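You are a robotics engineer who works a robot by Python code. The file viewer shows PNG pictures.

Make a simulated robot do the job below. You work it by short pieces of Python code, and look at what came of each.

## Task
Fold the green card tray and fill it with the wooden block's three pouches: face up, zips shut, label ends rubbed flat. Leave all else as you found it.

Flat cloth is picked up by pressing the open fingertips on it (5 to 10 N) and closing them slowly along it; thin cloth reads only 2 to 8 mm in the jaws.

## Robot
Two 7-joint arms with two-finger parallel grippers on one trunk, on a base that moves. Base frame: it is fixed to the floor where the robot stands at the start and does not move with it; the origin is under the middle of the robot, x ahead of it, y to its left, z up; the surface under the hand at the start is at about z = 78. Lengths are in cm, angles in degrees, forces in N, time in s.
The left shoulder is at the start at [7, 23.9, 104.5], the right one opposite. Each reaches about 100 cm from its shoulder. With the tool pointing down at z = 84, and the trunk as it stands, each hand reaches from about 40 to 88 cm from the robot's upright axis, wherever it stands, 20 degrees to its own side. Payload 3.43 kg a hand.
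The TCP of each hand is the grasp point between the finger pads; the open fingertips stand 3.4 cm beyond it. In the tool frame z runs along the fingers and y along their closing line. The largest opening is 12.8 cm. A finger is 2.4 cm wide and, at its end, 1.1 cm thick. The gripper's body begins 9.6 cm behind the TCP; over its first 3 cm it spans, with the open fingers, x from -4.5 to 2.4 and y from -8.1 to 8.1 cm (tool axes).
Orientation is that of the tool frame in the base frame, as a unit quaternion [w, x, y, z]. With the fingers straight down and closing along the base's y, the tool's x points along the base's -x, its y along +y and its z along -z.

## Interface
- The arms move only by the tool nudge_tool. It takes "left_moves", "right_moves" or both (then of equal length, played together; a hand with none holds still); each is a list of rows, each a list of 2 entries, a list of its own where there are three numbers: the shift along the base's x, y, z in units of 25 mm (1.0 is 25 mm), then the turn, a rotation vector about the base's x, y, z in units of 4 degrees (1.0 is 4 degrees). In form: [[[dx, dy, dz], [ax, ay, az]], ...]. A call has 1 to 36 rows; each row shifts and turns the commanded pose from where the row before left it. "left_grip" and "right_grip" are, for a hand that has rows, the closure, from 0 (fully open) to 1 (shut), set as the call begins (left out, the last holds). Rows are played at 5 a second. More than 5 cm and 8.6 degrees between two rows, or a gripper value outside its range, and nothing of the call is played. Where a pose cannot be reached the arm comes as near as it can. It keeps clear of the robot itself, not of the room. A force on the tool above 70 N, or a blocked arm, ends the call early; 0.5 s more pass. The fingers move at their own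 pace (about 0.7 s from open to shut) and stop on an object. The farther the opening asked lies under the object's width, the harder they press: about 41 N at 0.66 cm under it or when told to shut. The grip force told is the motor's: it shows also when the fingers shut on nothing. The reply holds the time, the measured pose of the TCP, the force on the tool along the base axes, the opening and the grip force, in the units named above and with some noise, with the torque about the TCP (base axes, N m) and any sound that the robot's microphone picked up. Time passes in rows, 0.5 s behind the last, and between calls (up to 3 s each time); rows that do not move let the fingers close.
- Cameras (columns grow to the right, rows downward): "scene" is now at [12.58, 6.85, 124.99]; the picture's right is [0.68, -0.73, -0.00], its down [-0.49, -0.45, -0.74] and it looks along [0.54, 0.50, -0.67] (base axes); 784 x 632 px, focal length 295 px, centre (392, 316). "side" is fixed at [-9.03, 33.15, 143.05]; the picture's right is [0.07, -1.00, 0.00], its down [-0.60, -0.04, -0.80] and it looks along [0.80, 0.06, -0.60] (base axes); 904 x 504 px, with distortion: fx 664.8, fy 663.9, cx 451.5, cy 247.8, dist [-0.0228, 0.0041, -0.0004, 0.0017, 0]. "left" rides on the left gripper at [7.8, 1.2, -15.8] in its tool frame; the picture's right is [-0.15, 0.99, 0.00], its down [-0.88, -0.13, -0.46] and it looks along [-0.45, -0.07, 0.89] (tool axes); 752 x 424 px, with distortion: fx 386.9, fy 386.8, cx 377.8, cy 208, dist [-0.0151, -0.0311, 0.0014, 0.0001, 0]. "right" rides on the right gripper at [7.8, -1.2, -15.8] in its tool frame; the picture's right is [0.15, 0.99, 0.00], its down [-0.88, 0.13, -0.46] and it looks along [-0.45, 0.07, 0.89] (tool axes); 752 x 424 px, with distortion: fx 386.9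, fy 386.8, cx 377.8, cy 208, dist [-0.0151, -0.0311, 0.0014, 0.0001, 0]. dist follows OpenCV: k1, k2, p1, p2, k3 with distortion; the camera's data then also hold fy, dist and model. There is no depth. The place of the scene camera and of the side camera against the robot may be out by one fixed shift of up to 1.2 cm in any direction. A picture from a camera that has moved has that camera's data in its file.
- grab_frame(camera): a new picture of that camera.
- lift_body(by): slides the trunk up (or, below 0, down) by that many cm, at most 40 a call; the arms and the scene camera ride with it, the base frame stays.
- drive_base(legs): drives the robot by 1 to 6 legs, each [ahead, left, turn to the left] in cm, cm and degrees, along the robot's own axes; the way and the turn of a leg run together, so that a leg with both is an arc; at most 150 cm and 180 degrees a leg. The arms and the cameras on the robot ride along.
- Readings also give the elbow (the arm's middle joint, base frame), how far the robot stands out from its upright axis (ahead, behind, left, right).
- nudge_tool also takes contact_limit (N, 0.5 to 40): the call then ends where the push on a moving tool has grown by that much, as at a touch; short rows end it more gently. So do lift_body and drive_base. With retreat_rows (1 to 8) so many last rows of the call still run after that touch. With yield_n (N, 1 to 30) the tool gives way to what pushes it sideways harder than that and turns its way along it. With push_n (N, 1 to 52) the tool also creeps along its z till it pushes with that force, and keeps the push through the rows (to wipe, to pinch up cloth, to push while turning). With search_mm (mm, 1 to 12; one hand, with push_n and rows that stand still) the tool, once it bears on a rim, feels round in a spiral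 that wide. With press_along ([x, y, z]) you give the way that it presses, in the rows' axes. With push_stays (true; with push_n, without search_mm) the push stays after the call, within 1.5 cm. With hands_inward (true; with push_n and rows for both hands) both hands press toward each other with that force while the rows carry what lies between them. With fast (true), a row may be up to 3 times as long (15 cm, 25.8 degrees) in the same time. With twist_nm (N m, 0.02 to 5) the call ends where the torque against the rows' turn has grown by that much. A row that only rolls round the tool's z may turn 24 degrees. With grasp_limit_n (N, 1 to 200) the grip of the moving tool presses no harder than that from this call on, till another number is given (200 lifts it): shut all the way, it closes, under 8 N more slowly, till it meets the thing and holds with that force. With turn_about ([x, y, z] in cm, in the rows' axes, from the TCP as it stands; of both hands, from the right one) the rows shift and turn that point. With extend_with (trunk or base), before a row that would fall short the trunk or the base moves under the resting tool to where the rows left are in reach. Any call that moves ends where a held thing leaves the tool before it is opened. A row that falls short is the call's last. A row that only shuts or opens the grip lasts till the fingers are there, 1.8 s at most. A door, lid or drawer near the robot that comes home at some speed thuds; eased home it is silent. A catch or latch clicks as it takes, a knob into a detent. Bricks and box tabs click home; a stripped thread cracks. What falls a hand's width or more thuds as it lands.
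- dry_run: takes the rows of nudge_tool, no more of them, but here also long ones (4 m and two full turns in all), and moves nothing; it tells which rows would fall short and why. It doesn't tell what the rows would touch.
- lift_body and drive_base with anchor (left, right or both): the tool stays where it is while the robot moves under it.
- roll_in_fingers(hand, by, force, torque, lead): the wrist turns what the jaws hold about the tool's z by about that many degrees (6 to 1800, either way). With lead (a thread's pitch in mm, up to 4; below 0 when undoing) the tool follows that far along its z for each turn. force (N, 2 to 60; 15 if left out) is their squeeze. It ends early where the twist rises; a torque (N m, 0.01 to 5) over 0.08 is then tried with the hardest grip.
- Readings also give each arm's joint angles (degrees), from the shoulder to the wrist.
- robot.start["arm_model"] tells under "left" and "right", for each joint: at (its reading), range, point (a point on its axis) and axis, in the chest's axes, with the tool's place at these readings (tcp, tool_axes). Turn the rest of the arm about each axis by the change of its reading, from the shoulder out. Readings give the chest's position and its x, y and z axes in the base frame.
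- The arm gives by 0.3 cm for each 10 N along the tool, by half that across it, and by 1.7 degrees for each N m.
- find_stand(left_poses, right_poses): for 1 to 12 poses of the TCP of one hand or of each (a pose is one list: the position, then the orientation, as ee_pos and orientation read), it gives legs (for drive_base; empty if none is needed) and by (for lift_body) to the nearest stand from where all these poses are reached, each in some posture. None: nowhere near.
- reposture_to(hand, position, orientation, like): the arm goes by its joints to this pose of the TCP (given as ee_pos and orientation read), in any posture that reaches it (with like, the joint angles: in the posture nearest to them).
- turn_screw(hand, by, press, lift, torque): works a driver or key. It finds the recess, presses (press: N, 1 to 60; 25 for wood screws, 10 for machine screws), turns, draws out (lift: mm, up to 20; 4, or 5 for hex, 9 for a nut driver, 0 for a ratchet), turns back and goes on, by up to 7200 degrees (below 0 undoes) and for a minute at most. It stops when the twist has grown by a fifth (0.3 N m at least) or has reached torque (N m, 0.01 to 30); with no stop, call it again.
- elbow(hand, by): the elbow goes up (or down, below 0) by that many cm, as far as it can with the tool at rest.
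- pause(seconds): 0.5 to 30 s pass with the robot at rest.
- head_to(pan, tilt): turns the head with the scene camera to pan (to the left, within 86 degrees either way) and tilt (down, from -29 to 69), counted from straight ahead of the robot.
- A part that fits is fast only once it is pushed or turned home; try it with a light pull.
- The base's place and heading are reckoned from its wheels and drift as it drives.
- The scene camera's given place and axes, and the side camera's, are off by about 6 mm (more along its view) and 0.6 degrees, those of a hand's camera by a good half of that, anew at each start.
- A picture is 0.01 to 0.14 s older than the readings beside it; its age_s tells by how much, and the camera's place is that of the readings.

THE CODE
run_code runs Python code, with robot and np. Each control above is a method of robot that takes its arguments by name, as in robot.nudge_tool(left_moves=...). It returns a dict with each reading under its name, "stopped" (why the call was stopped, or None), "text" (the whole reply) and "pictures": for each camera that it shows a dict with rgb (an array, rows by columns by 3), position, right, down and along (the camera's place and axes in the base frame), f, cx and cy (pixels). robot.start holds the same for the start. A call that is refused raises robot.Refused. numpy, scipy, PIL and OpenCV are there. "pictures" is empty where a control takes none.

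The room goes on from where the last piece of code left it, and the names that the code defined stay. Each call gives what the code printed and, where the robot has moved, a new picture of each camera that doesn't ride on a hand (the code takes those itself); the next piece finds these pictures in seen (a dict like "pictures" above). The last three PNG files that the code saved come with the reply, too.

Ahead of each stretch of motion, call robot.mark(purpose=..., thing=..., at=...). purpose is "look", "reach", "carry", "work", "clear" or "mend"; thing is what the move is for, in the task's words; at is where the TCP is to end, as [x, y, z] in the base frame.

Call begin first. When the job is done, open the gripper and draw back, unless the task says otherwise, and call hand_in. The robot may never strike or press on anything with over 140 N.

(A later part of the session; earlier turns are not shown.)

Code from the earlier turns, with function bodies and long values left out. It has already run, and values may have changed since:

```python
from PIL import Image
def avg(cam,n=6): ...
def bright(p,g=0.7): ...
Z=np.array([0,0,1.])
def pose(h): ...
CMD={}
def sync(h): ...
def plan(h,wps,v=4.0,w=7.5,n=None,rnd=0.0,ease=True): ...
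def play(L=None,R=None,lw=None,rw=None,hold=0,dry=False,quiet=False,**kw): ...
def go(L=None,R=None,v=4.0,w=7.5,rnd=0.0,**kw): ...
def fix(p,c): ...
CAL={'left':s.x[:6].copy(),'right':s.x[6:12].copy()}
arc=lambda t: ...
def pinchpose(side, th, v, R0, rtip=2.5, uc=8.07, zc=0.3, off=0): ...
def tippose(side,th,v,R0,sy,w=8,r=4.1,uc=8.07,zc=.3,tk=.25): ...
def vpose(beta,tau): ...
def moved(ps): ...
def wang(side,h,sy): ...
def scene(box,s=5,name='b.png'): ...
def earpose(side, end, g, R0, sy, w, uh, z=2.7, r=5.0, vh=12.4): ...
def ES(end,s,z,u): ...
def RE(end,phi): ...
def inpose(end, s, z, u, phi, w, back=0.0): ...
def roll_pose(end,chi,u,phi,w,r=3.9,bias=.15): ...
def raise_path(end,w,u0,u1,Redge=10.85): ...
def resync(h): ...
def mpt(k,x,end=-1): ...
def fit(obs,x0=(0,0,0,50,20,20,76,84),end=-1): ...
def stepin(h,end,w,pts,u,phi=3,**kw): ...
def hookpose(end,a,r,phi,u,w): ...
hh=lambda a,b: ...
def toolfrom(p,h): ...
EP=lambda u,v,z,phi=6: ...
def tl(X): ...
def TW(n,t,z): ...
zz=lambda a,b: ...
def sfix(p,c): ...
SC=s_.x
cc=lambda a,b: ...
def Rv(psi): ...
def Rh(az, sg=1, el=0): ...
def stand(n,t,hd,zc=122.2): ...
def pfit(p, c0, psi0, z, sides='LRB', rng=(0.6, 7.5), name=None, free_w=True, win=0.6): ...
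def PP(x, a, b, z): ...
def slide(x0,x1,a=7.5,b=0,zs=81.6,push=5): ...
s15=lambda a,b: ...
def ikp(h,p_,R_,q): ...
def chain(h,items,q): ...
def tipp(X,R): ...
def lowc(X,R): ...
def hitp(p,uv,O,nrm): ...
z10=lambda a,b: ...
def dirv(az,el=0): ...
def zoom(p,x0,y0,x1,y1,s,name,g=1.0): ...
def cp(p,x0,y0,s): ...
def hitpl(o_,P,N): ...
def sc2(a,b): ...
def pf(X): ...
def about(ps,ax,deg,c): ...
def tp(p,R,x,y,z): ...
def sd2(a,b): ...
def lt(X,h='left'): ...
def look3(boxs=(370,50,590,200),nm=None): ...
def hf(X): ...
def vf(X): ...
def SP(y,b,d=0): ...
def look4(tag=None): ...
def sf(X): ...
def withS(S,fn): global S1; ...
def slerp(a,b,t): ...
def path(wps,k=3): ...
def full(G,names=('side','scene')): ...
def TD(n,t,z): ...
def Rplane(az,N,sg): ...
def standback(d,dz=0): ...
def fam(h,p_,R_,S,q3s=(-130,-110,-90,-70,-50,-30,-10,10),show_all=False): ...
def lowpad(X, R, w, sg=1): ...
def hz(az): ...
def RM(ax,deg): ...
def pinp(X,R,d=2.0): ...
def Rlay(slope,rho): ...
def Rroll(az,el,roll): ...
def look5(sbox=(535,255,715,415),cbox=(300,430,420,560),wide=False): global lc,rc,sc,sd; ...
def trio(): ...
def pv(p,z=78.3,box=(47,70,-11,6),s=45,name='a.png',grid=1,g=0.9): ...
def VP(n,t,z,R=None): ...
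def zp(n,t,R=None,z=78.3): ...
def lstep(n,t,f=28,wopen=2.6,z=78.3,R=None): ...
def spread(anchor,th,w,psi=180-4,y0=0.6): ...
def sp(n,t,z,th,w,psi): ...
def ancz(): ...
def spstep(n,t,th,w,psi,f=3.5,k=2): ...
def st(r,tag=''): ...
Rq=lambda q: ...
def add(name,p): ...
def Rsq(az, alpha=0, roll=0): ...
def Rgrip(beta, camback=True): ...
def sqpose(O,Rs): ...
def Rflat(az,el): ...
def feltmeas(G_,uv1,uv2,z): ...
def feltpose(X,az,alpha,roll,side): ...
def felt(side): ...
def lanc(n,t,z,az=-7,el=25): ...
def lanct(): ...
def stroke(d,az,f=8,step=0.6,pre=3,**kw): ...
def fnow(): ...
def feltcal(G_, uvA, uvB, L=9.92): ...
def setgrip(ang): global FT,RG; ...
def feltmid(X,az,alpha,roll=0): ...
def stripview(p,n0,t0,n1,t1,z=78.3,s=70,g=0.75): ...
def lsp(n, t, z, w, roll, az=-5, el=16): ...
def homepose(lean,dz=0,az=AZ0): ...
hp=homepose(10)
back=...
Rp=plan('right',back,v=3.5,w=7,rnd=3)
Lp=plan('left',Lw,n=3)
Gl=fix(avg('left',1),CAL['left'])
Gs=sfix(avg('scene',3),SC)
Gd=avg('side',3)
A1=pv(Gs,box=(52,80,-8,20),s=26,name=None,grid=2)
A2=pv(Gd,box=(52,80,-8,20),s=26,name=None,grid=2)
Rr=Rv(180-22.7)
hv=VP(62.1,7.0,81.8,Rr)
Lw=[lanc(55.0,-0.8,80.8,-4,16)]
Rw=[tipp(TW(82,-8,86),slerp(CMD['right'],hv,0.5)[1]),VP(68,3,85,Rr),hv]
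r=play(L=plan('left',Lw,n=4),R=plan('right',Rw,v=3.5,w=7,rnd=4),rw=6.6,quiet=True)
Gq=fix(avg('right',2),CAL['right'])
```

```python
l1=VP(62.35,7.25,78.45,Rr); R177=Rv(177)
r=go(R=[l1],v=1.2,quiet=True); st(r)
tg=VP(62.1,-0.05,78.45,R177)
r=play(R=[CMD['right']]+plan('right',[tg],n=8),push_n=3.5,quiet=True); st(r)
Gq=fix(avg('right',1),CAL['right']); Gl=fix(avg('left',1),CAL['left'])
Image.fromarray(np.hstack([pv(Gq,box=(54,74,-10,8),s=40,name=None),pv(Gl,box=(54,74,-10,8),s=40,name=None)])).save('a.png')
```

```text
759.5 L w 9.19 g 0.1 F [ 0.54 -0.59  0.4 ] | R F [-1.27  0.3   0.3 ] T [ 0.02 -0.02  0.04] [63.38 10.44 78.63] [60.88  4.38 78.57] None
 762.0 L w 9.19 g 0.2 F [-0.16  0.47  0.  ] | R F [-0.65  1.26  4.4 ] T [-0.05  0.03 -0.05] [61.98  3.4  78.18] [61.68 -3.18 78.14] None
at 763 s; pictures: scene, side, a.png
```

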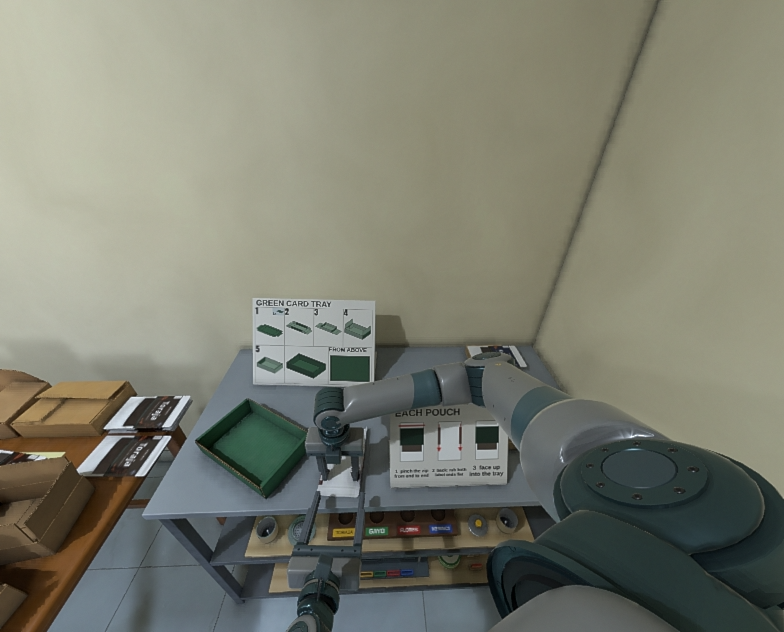

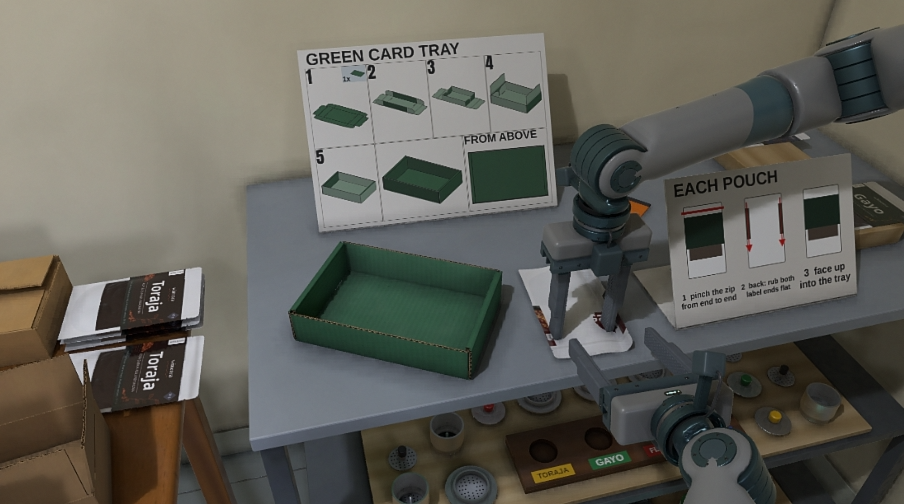

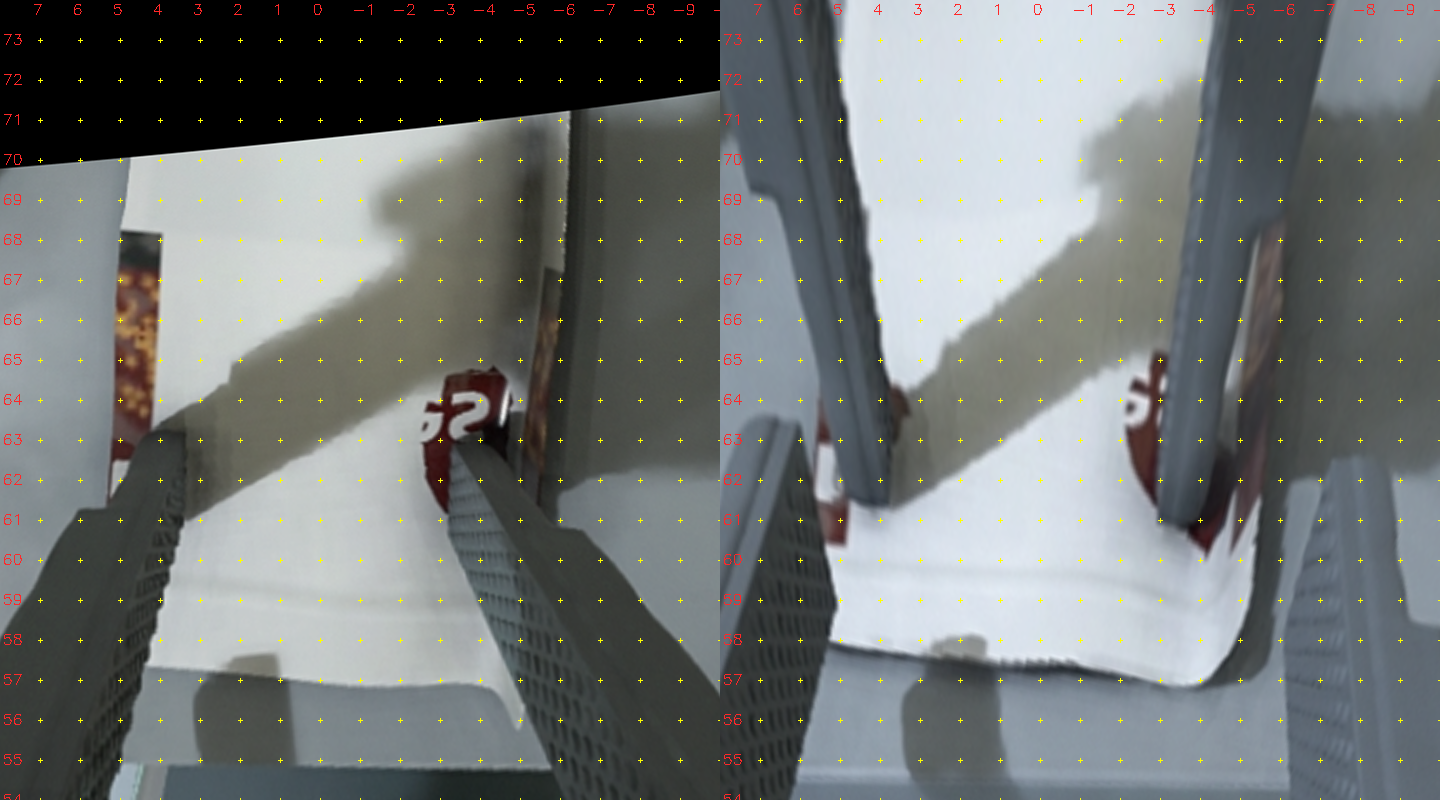

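```python
def rsp(n,t,z,w,roll,psi=177):
    R_=RM(hz(psi-180),-roll)@Rv(psi); sy=1 if tl(R_[:,1])[1]>0 else -1
    return tipp(TW(n,t,z)-sy*R_[:,1]*(w/2+0.55),R_)
x=rsp(62,3.95,78.2,6.6,3); print([tl(x[0]+x[1]@np.array([0,s*3.3,3.4])) for s in (-1,1)])
robot.mark(purpose='mend',thing='pouch, lay its raised edge flat',at=list(map(float,rsp(62.1,3.9,78.2,8.8,0)[0])))
r=play(R=[rsp(62.1,3.9,78.25,6.6,2.5)],push_n=2.5,quiet=True); st(r)
r=play(R=[rsp(62.1,3.9,78.25,7.7,2.5)]*2,rw=7.7,push_n=2.5,quiet=True); st(r)
r=play(R=[rsp(62.1,3.9,78.25,8.7,2.0),rsp(62.1,3.9,78.25,8.7,1.0),rsp(62.1,3.9,78.25,8.7,0)],rw=8.7,push_n=2.5,quiet=True); st(r)
Gq=fix(avg('right',1),CAL['right']); Gl=fix(avg('left',1),CAL['left'])
Image.fromarray(np.hstack([pv(Gq,box=(54,74,-10,8),s=40,name=None),pv(Gl,box=(54,74,-10,8),s=40,name=None)])).save('a.png')
```

```text
[array([61.97,  3.4 , 78.23]), array([61.63, -3.18, 78.57])]
 764.0 L w 9.19 g 0.0 F [-0.29  0.09 -0.2 ] | R F [0.63 0.64 2.3 ] T [0.07 0.03 0.  ] [62.06  3.18 78.1 ] [61.74 -3.39 78.38] None
 765.0 L w 9.19 g 0.1 F [-0.57  0.18  0.3 ] | R F [-0.27  1.45  0.7 ] T [ 0.03 -0.02  0.  ] [62.06  3.32 78.3 ] [61.7  -4.3  78.67] None
 766.3 L w 9.19 g 0.0 F [-0.34 -0.73  0.2 ] | R F [-0.22 -0.03  1.1 ] T [0.   0.01 0.  ] [62.07  3.46 78.33] [61.55 -5.18 78.31] None
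at 767 s; pictures: scene, side, a.png
```

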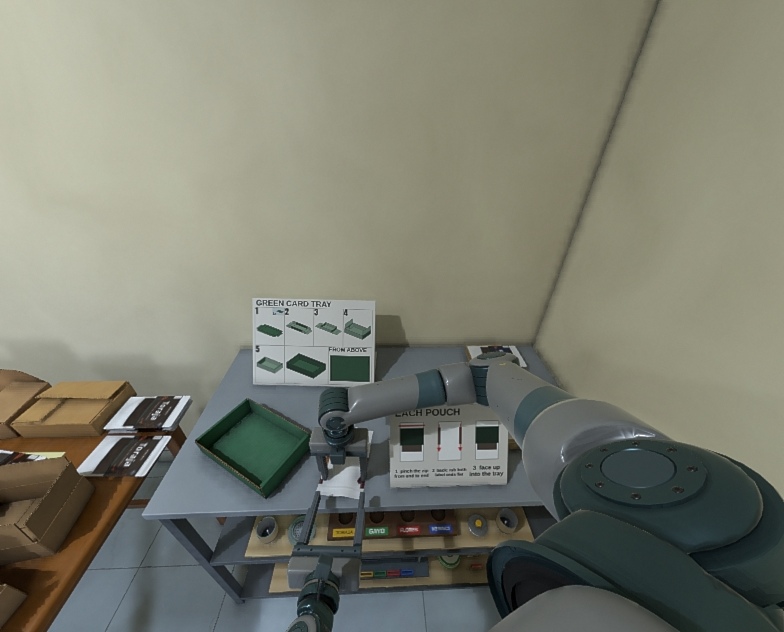

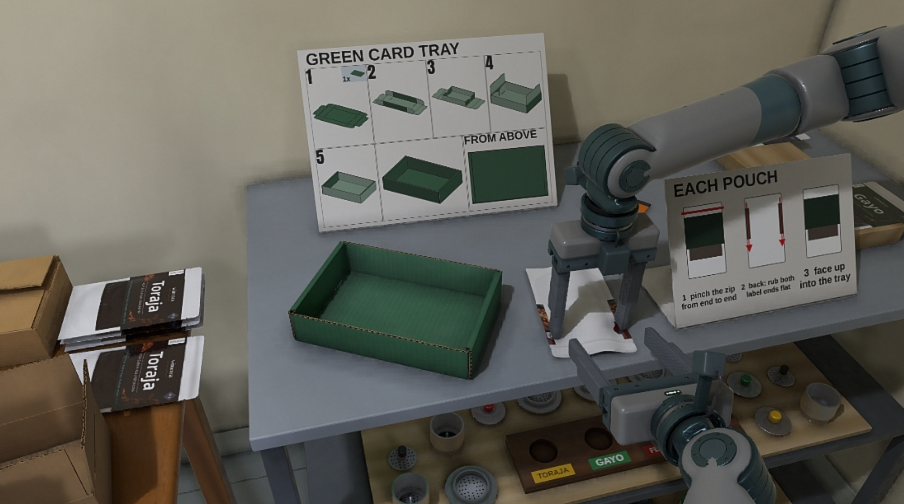

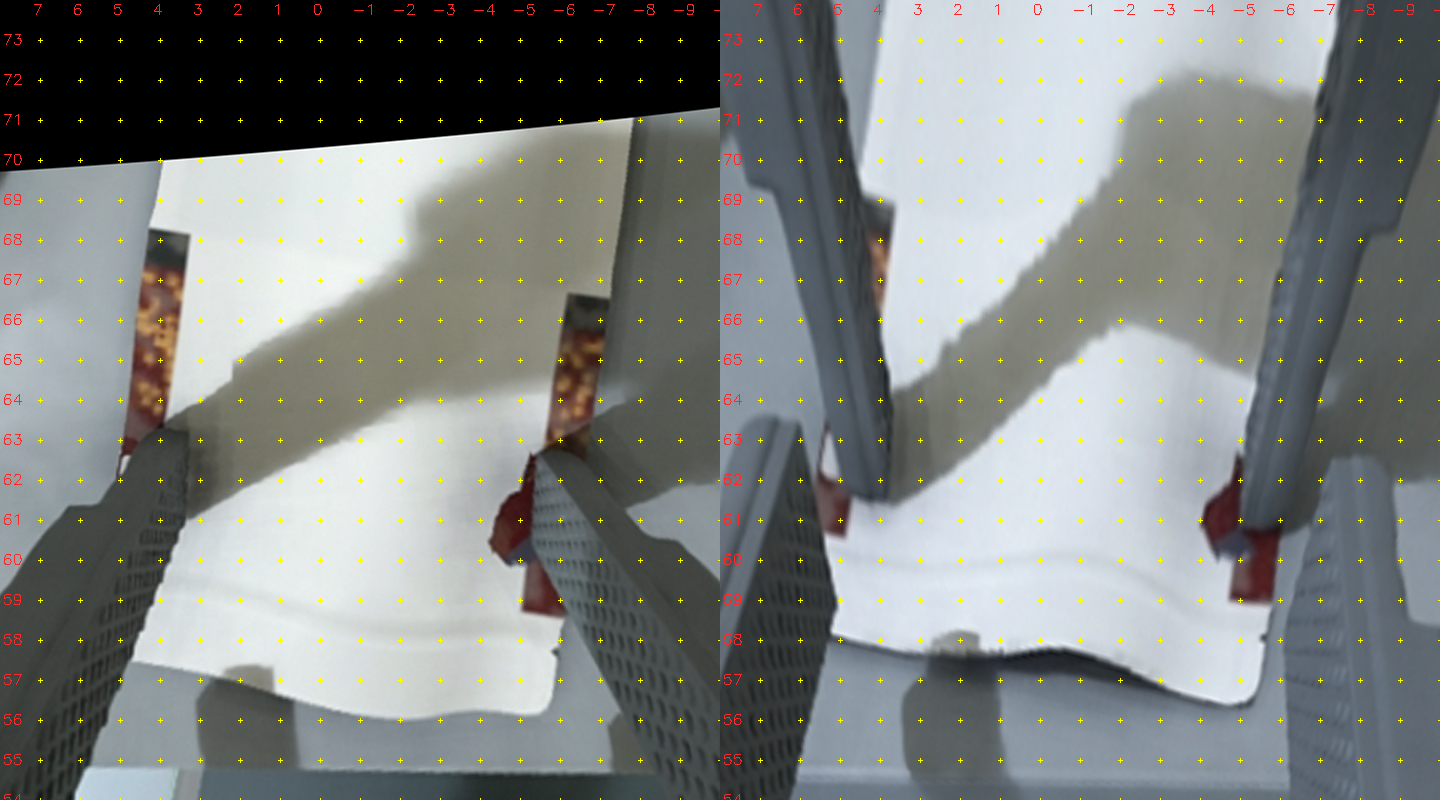

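```python
a1=lanc(58.3,0.0,79.3,-7,16); a2=lanc(58.3,0.0,78.45,-7,16)
robot.mark(purpose='work',thing='pouch, hold it down by the zip corners',at=list(map(float,a2[0])))
r=go(L=[a1,a2],v=1.5,rnd=0.4,lw=8.6,quiet=True); st(r); print(lanct())
r=play(L=[CMD['left']]*2,push_n=10,press_along=[0,0,-1],push_stays=True,quiet=True); st(r); print(lanct())
R173=Rv(173)
robot.mark(purpose='work',thing='label ends, rub them flat',at=list(map(float,VP(70,-1.7,78.3,R173)[0])))
r=play(R=[(CMD['right'][0]+Z*0.7,CMD['right'][1]),VP(60.6,-0.55,78.9,R173),VP(60.55,-0.55,78.35,R173)],rw=9.15,quiet=True); st(r)
p0,R0=CMD['right']
r=play(R=[(p0,R0)]*2+[(p0+hz(-7)*0.5*i,R0) for i in range(1,10)],push_n=5,quiet=True); st(r); print(lanct())
Gq=fix(avg('right',1),CAL['right']); Gl=fix(avg('left',1),CAL['left'])
Image.fromarray(np.hstack([pv(Gq,box=(54,74,-10,8),s=40,name=None),pv(Gl,box=(54,74,-10,8),s=40,name=None)])).save('a.png')
```

```text
769.1 L w 8.55 g 0.0 F [-0.06  0.13  0.  ] | R F [0.47 0.8  1.2 ] T [0.05 0.04 0.02] [62.05  3.46 78.32] [61.53 -5.17 78.3 ] None
(array([59.18,  4.25, 78.63]), array([58.11, -4.23, 78.64]))
 770.0 L w 8.55 g 0.1 F [ 0.57 -0.5   5.3 ] | R F [-0.83  0.37  1.5 ] T [ 0.05 -0.02  0.03] [62.04  3.46 78.32] [61.52 -5.18 78.3 ] None
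(array([59.21,  4.04, 78.25]), array([58.13, -4.44, 78.24]))
 771.3 L w 8.54 g 0.1 F [ 0.42 -0.66  8.8 ] | R F [ 0.33 -1.26  2.5 ] T [-0.02  0.01  0.02] [61.24  4.05 78.23] [60.14 -5.04 78.19] None
 774.3 L w 8.55 g 0.0 F [ 3.96 -1.06  9.9 ] | R F [-6.46  0.5   6.3 ] T [0.06 0.19 0.12] [65.22  3.46 78.16] [64.17 -5.63 78.12] None
(array([59.42,  4.09, 78.07]), array([58.31, -4.39, 78.  ]))
at 775 s; pictures: scene, side, a.png
```

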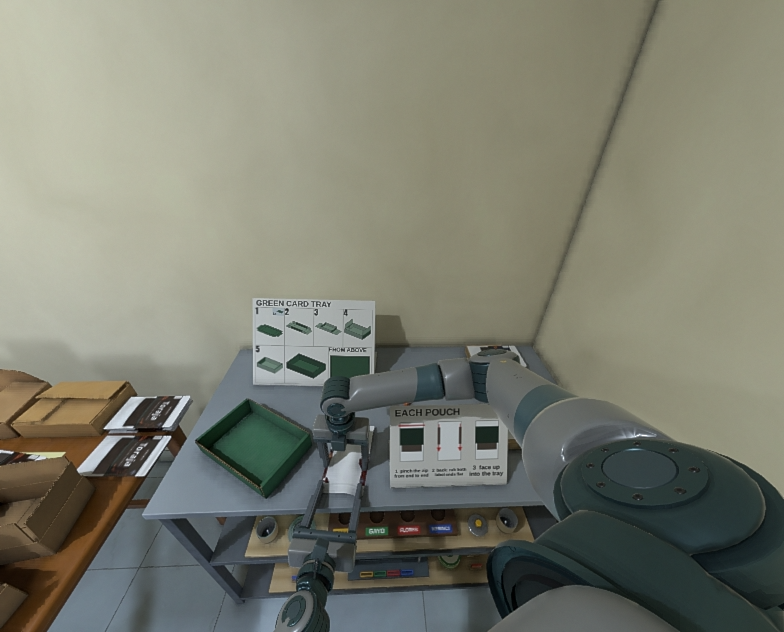

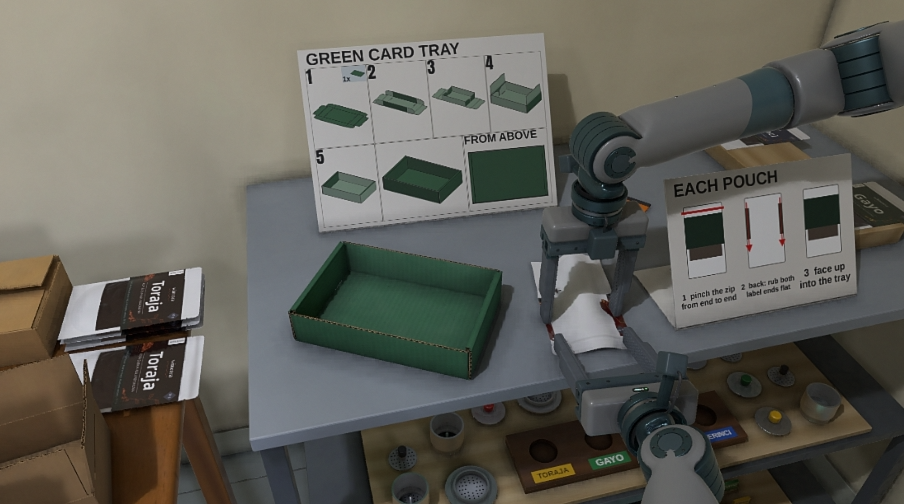

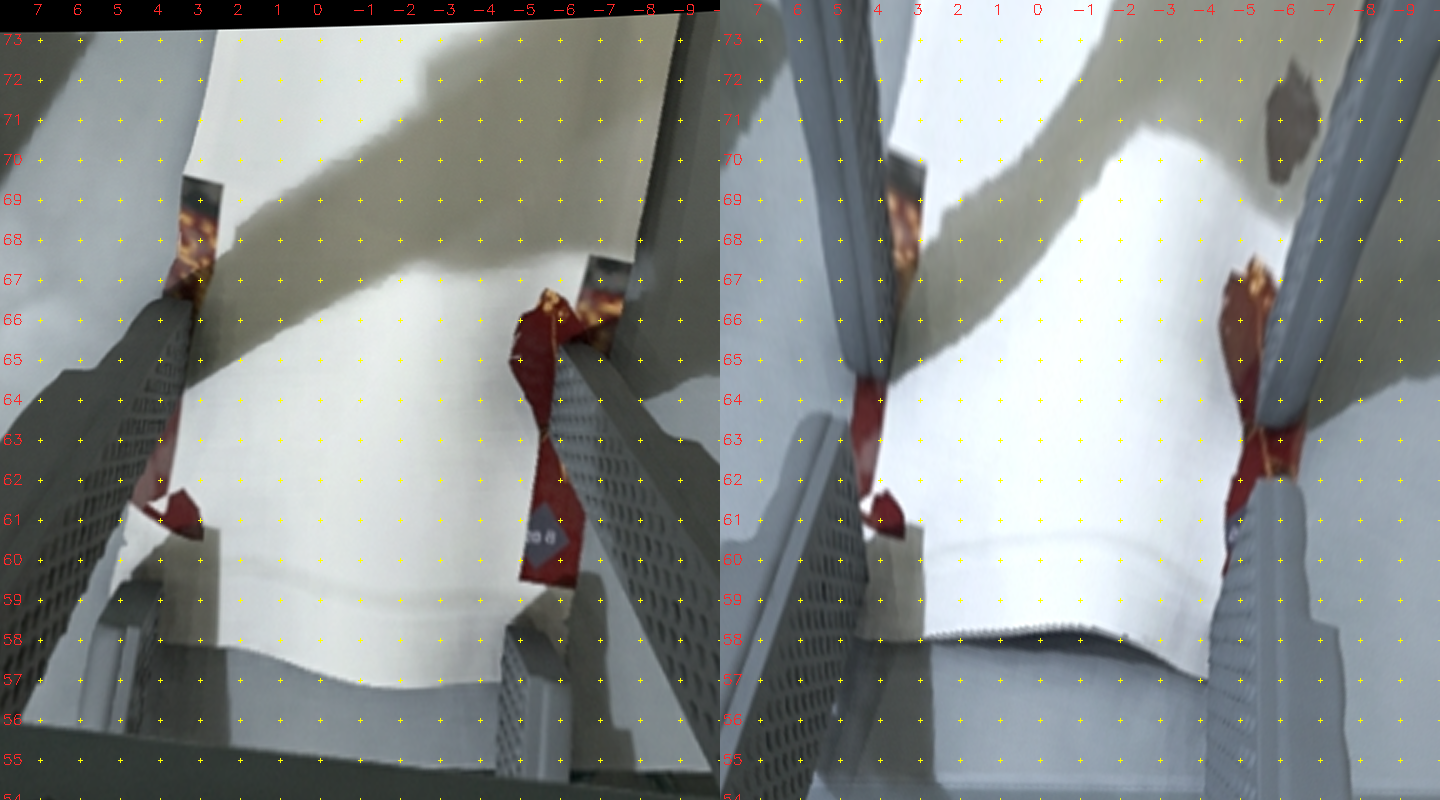

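```python
p0,R0=CMD['right']
r=play(R=[(p0+hz(-8)*0.6*i,R0) for i in range(1,13)],push_n=6,quiet=True); st(r); print(lanct())
Gq0=fix(avg('right',1),CAL['right'])
r=play(R=[(CMD['right'][0]+Z*0.8,CMD['right'][1]),(CMD['right'][0]+Z*1.6,CMD['right'][1])],quiet=True); st(r)
Gq=fix(avg('right',1),CAL['right']); Gl=fix(avg('left',1),CAL['left'])
sync('left'); r=play(L=[(CMD['left'][0]+Z*0.3,CMD['left'][1])],quiet=True); st(r)
Image.fromarray(np.hstack([pv(Gq0,box=(56,76,-10,7),s=42,name=None,grid=0),pv(Gq,box=(56,76,-10,7),s=42,name=None,grid=0)])).save('a.png')
zoom(Gl,250,60,540,260,5,'b.png',0.9)
```

```text
781.5 L w 8.54 g 0.0 F [ 3.44 -2.37  8.3 ] | R F [-3.65  1.07  4.9 ] T [-0.19  0.16  0.  ] [72.54  2.36 78.17] [71.44 -6.72 78.19] None
(array([59.2 ,  3.88, 77.94]), array([58.11, -4.59, 77.88]))
 783.0 L w 8.57 g 0.4 F [ 0.76 -2.87 10.7 ] | R F [-0.46  1.2   0.5 ] T [ 0.02 -0.02  0.  ] [72.81  2.12 79.51] [71.71 -6.97 79.51] None
 784.3 L w 8.53 g 0.0 F [ 1.12 -0.78  5.  ] | R F [-0.13  0.25  0.4 ] T [-0.01  0.01 -0.02] [72.77  2.36 79.54] [71.67 -6.74 79.54] None
at 784 s; pictures: scene, side, a.png, b.png
```

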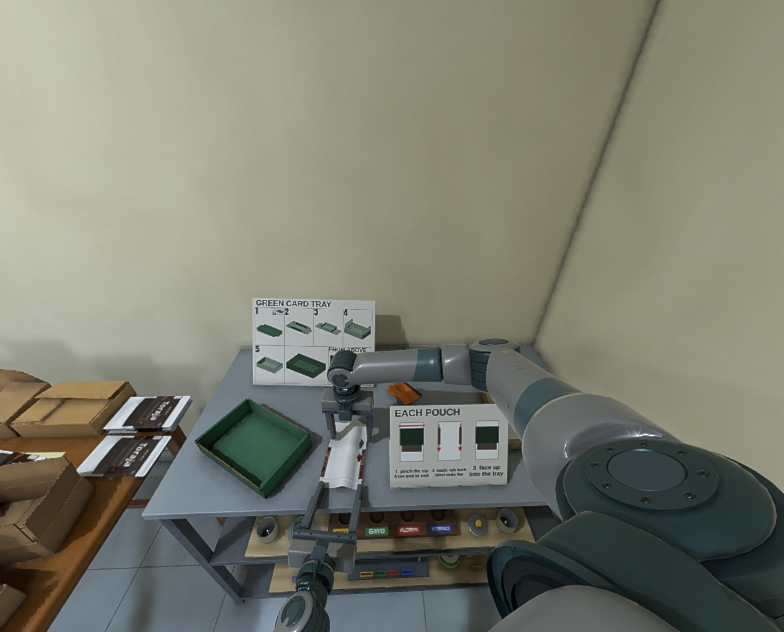

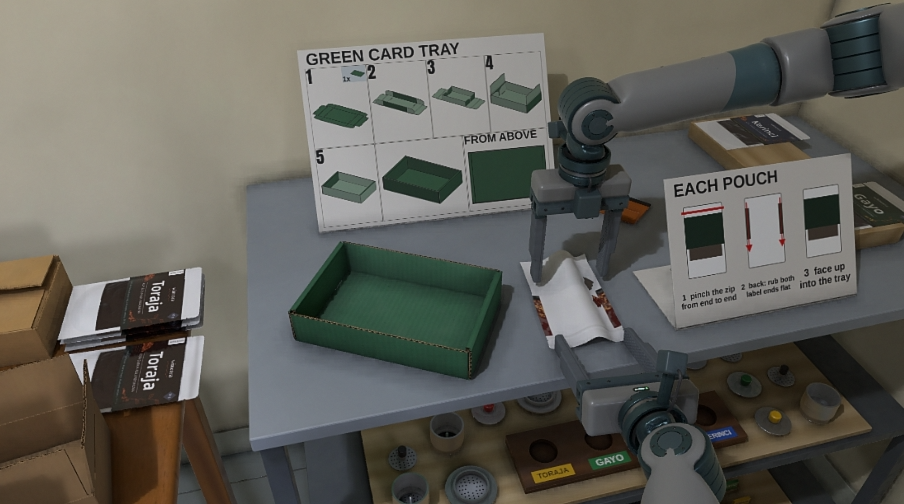

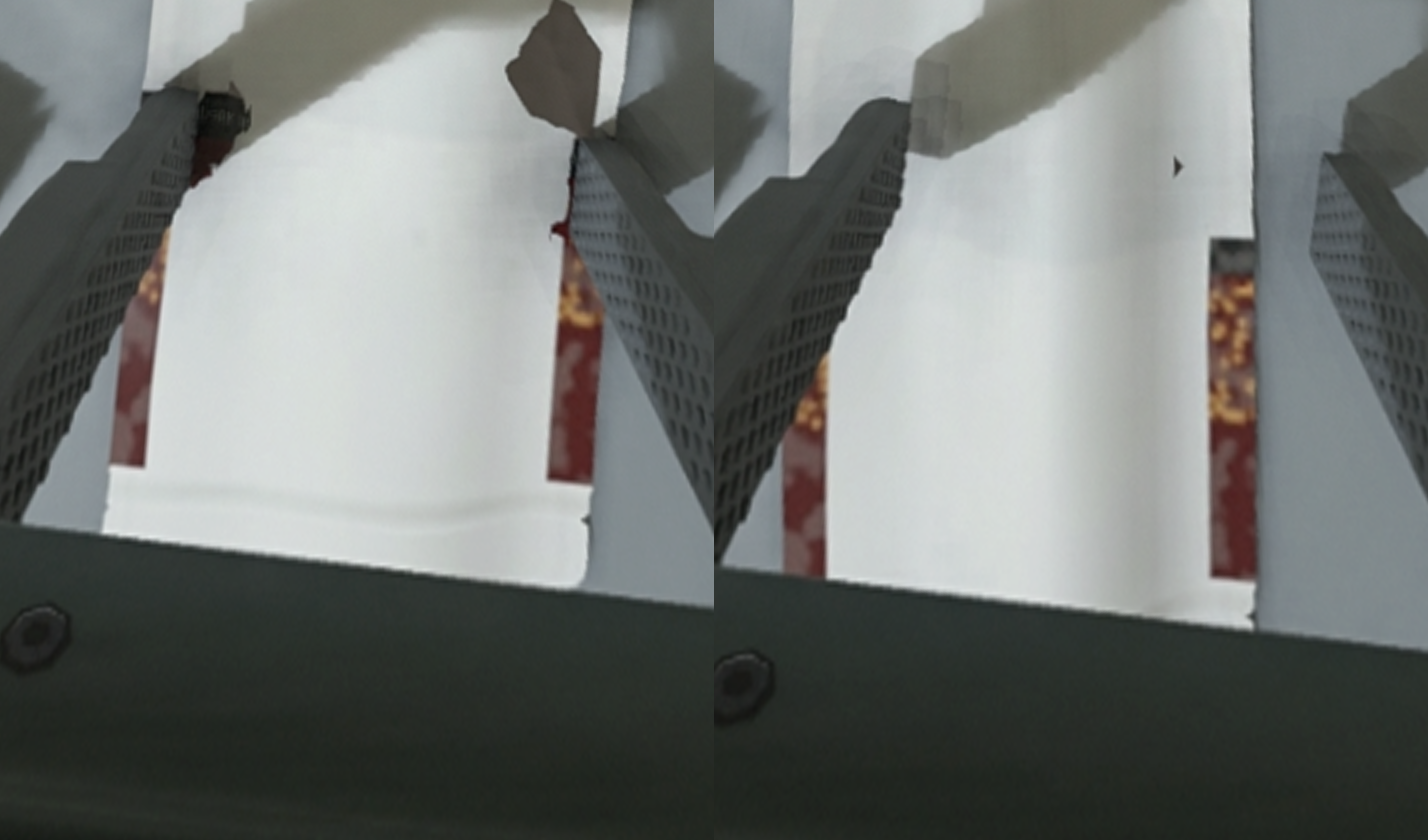

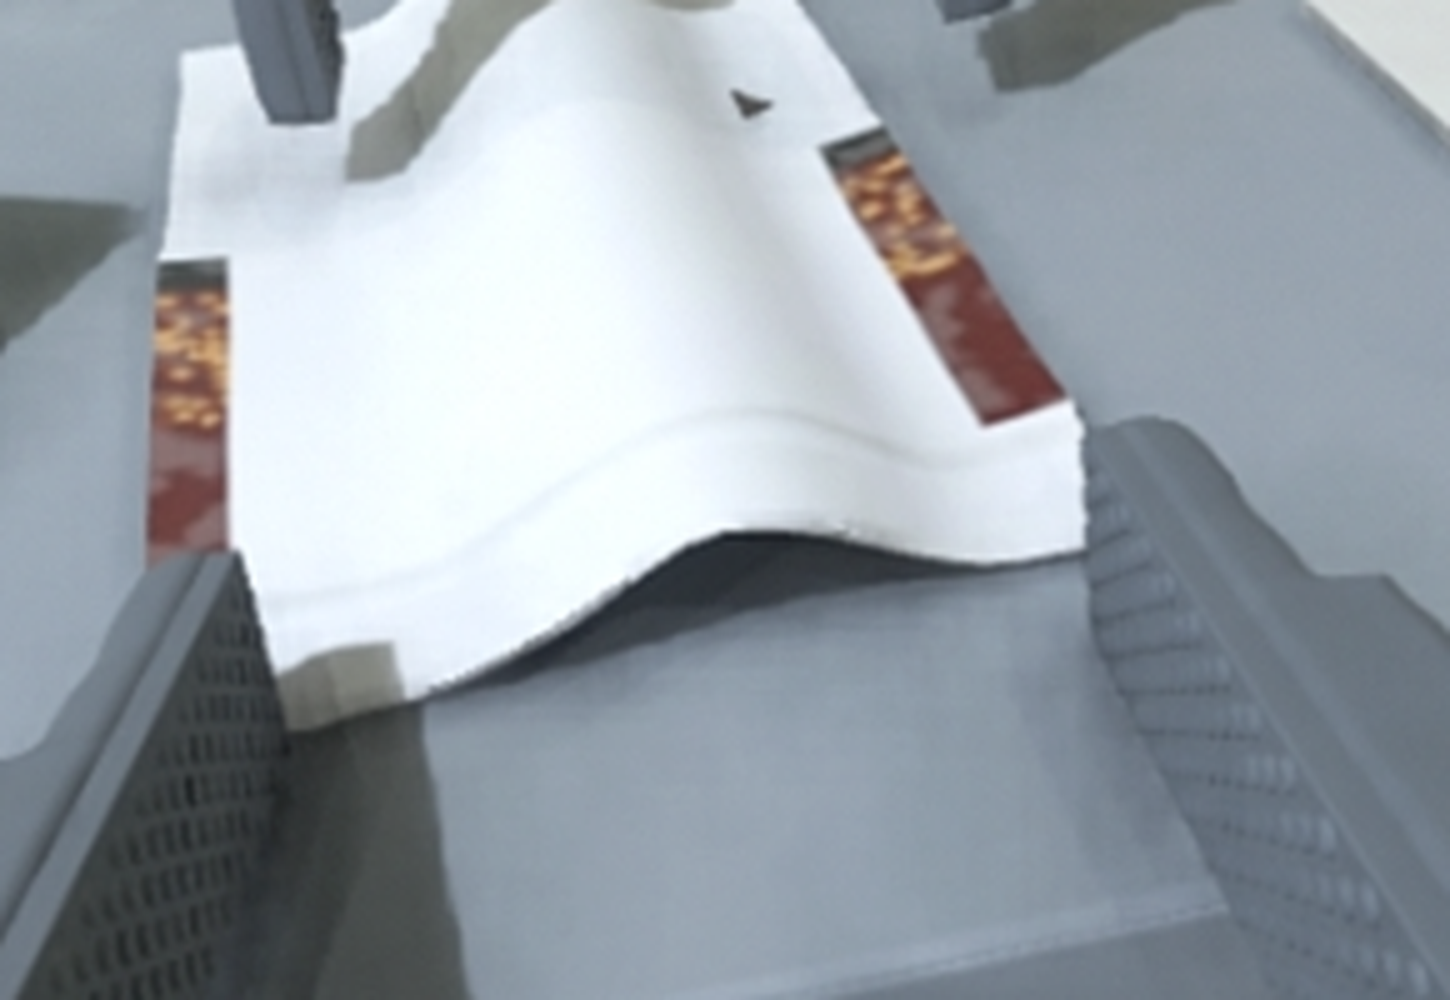

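```python
Gq=fix(avg('right',1),CAL['right']); Gl=fix(avg('left',1),CAL['left'])
Image.fromarray(np.hstack([pv(Gq,box=(56,81,-9,8),s=36,name=None),pv(Gl,box=(56,81,-9,8),s=36,name=None)])).save('a.png')
```

```text
at 788 s; pictures: a.png
```

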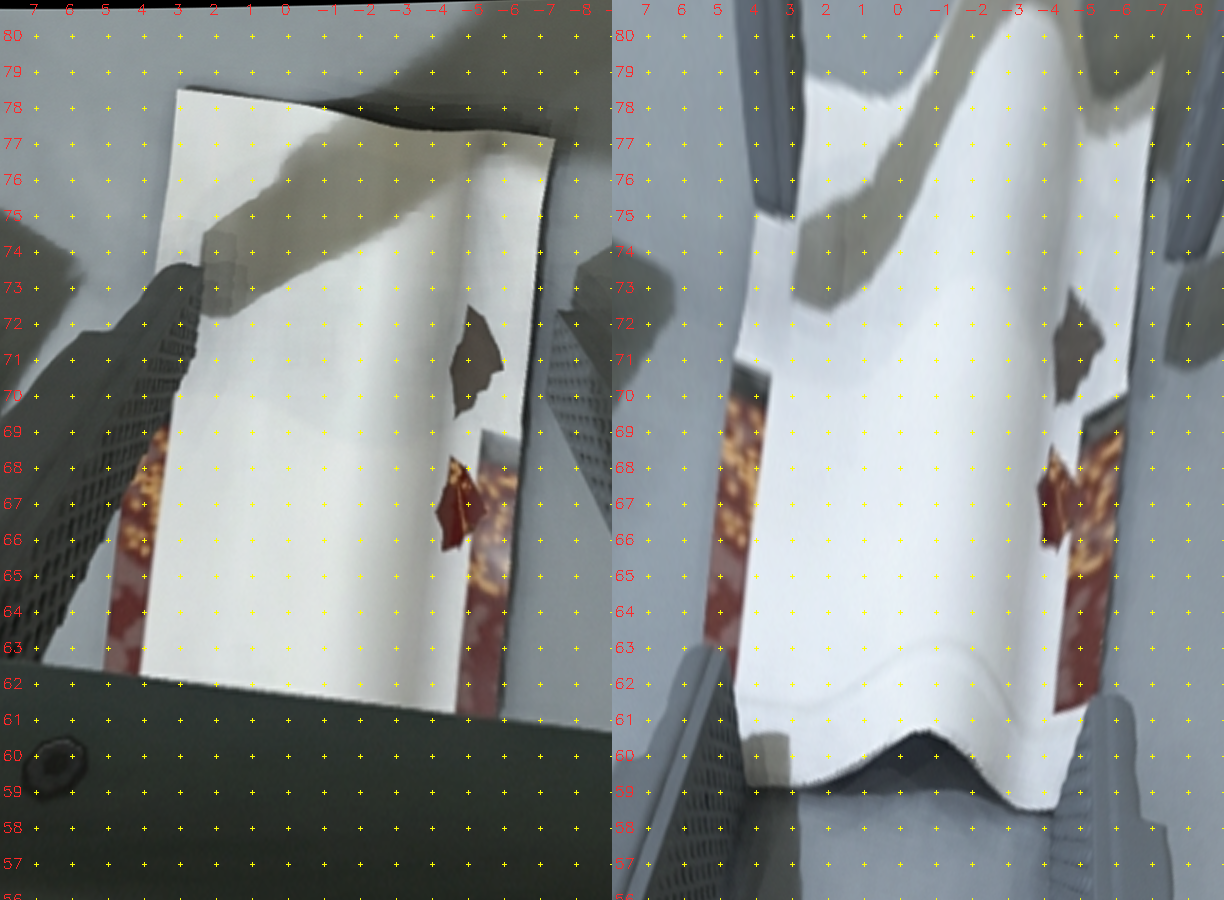

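```python
def knuck(n,t,z,roll=30,az=-6,nose=3):
    R_=RM(np.cross(hz(az),Z),nose)@RM(hz(az),roll)@Rv(180+az); y=R_[:,1]*(1 if R_[2,1]>0 else -1)
    return tipp(TW(n,t,z)+y*1.1,R_)
def knuckpt():
    p_,R_=pose('right'); y=R_[:,1]*(1 if R_[2,1]>0 else -1); return tl(p_+R_[:,2]*3.4-y*1.1)
k1=knuck(63.3,4.4,79.6); k2=knuck(63.3,4.4,78.2)
print(tl(k2[0]),tl(k2[0]+k2[1]@np.array([1.2,0,3.4])),tl(k2[0]+k2[1]@np.array([-1.2,0,3.4])))
Rw=[(CMD['right'][0]+Z*1.6,CMD['right'][1]),knuck(66,4.0,81.2,22),k1,k2]
go(R=Rw,v=2.5,w=6,rnd=0.8,dry=True)
robot.mark(purpose='reach',thing='left label end',at=list(map(float,k2[0])))
r=go(R=Rw,v=2.5,w=6,rnd=0.8,rw=0.0,grasp_limit_n=20,quiet=True); st(r); print(knuckpt(),r['right_gripper_width'],r['right_joint angles'])
Gq=fix(avg('right',1),CAL['right']); Gl=fix(avg('left',1),CAL['left'])
Image.fromarray(np.hstack([pv(Gq,box=(56,76,-9,9),s=38,name=None),pv(Gl,box=(56,76,-9,9),s=38,name=None)])).save('a.png')
```

```text
[63.04  3.68 81.69] [64.56  5.23 78.81] [62.18  5.48 78.69]
every row is in reach
 794.2 L w 8.58 g 0.3 F [-1.89 -0.34  6.1 ] | R F [ 2.91 -8.29 26.5 ] T [-0.43  0.15  0.09] [63.98  6.39 79.98] [63.81  4.02 78.61] None
[63.83  4.25 78.74] 2.74 [37.2, 47.7, -69.5, 107.5, 42.7, -51.6, -79.7]
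at 795 s; pictures: scene, side, a.png
```

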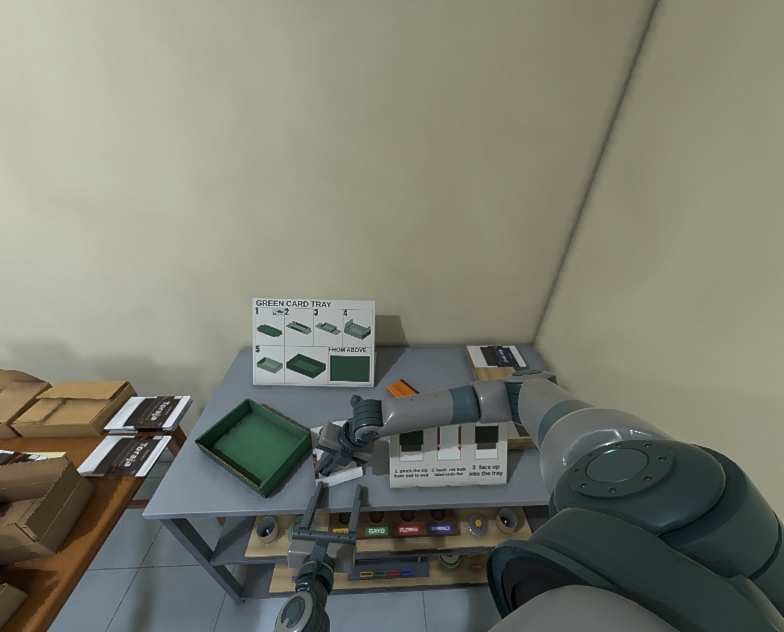

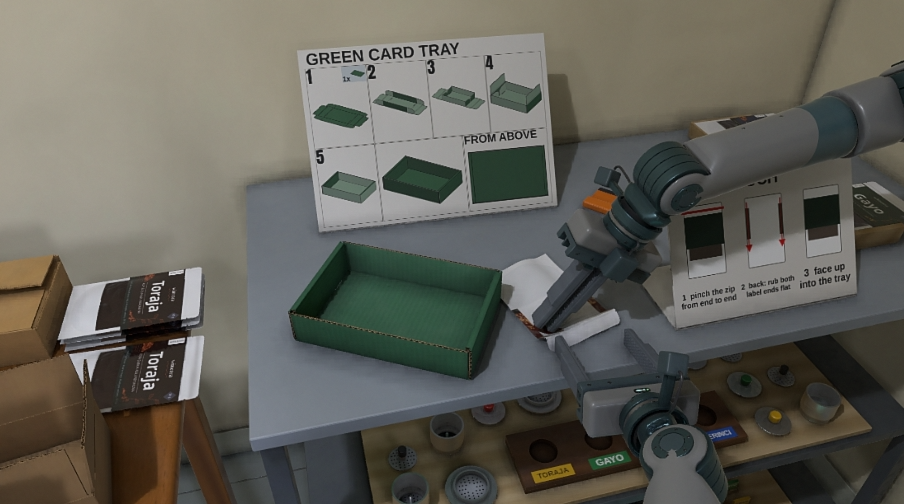

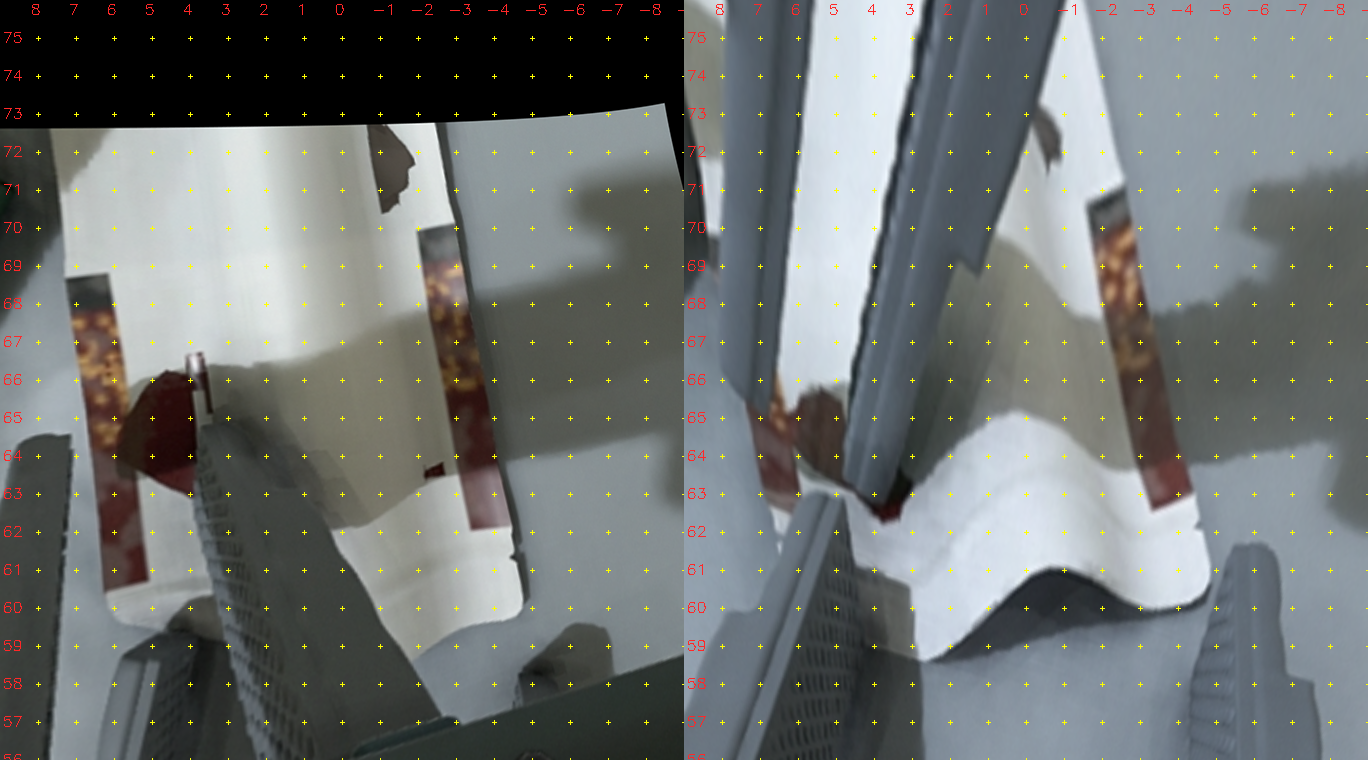

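```python
sync('right'); sync('left')
robot.mark(purpose='mend',thing='pouch, take the fingers off it',at=list(map(float,CMD['right'][0]+Z*2.5)))
r=play(R=plan('right',[(CMD['right'][0]+Z*2.5,CMD['right'][1])],n=3),L=[CMD['left']]+plan('left',[(CMD['left'][0]+Z*2.0-hz(0)*0.8,CMD['left'][1])],n=2),quiet=True); st(r); print(r['right_gripper_width'])
Gq=fix(avg('right',1),CAL['right']); Gl=fix(avg('left',1),CAL['left'])
Image.fromarray(np.hstack([pv(Gq,box=(54,78,-9,12),s=33,name=None),pv(Gl,box=(54,78,-9,12),s=33,name=None)])).save('a.png')
zoom(avg('side',1),480,240,660,385,7,'b.png',0.9)
```

```text
796.5 L w 8.57 g 0.1 F [-0.36  0.85  0.1 ] | R F [ 0.86 -0.59  0.  ] T [-0.01 -0.01 -0.03] [63.56  5.31 80.98] [63.56  5.31 80.98] None
0.0
at 797 s; pictures: scene, side, a.png, b.png
```

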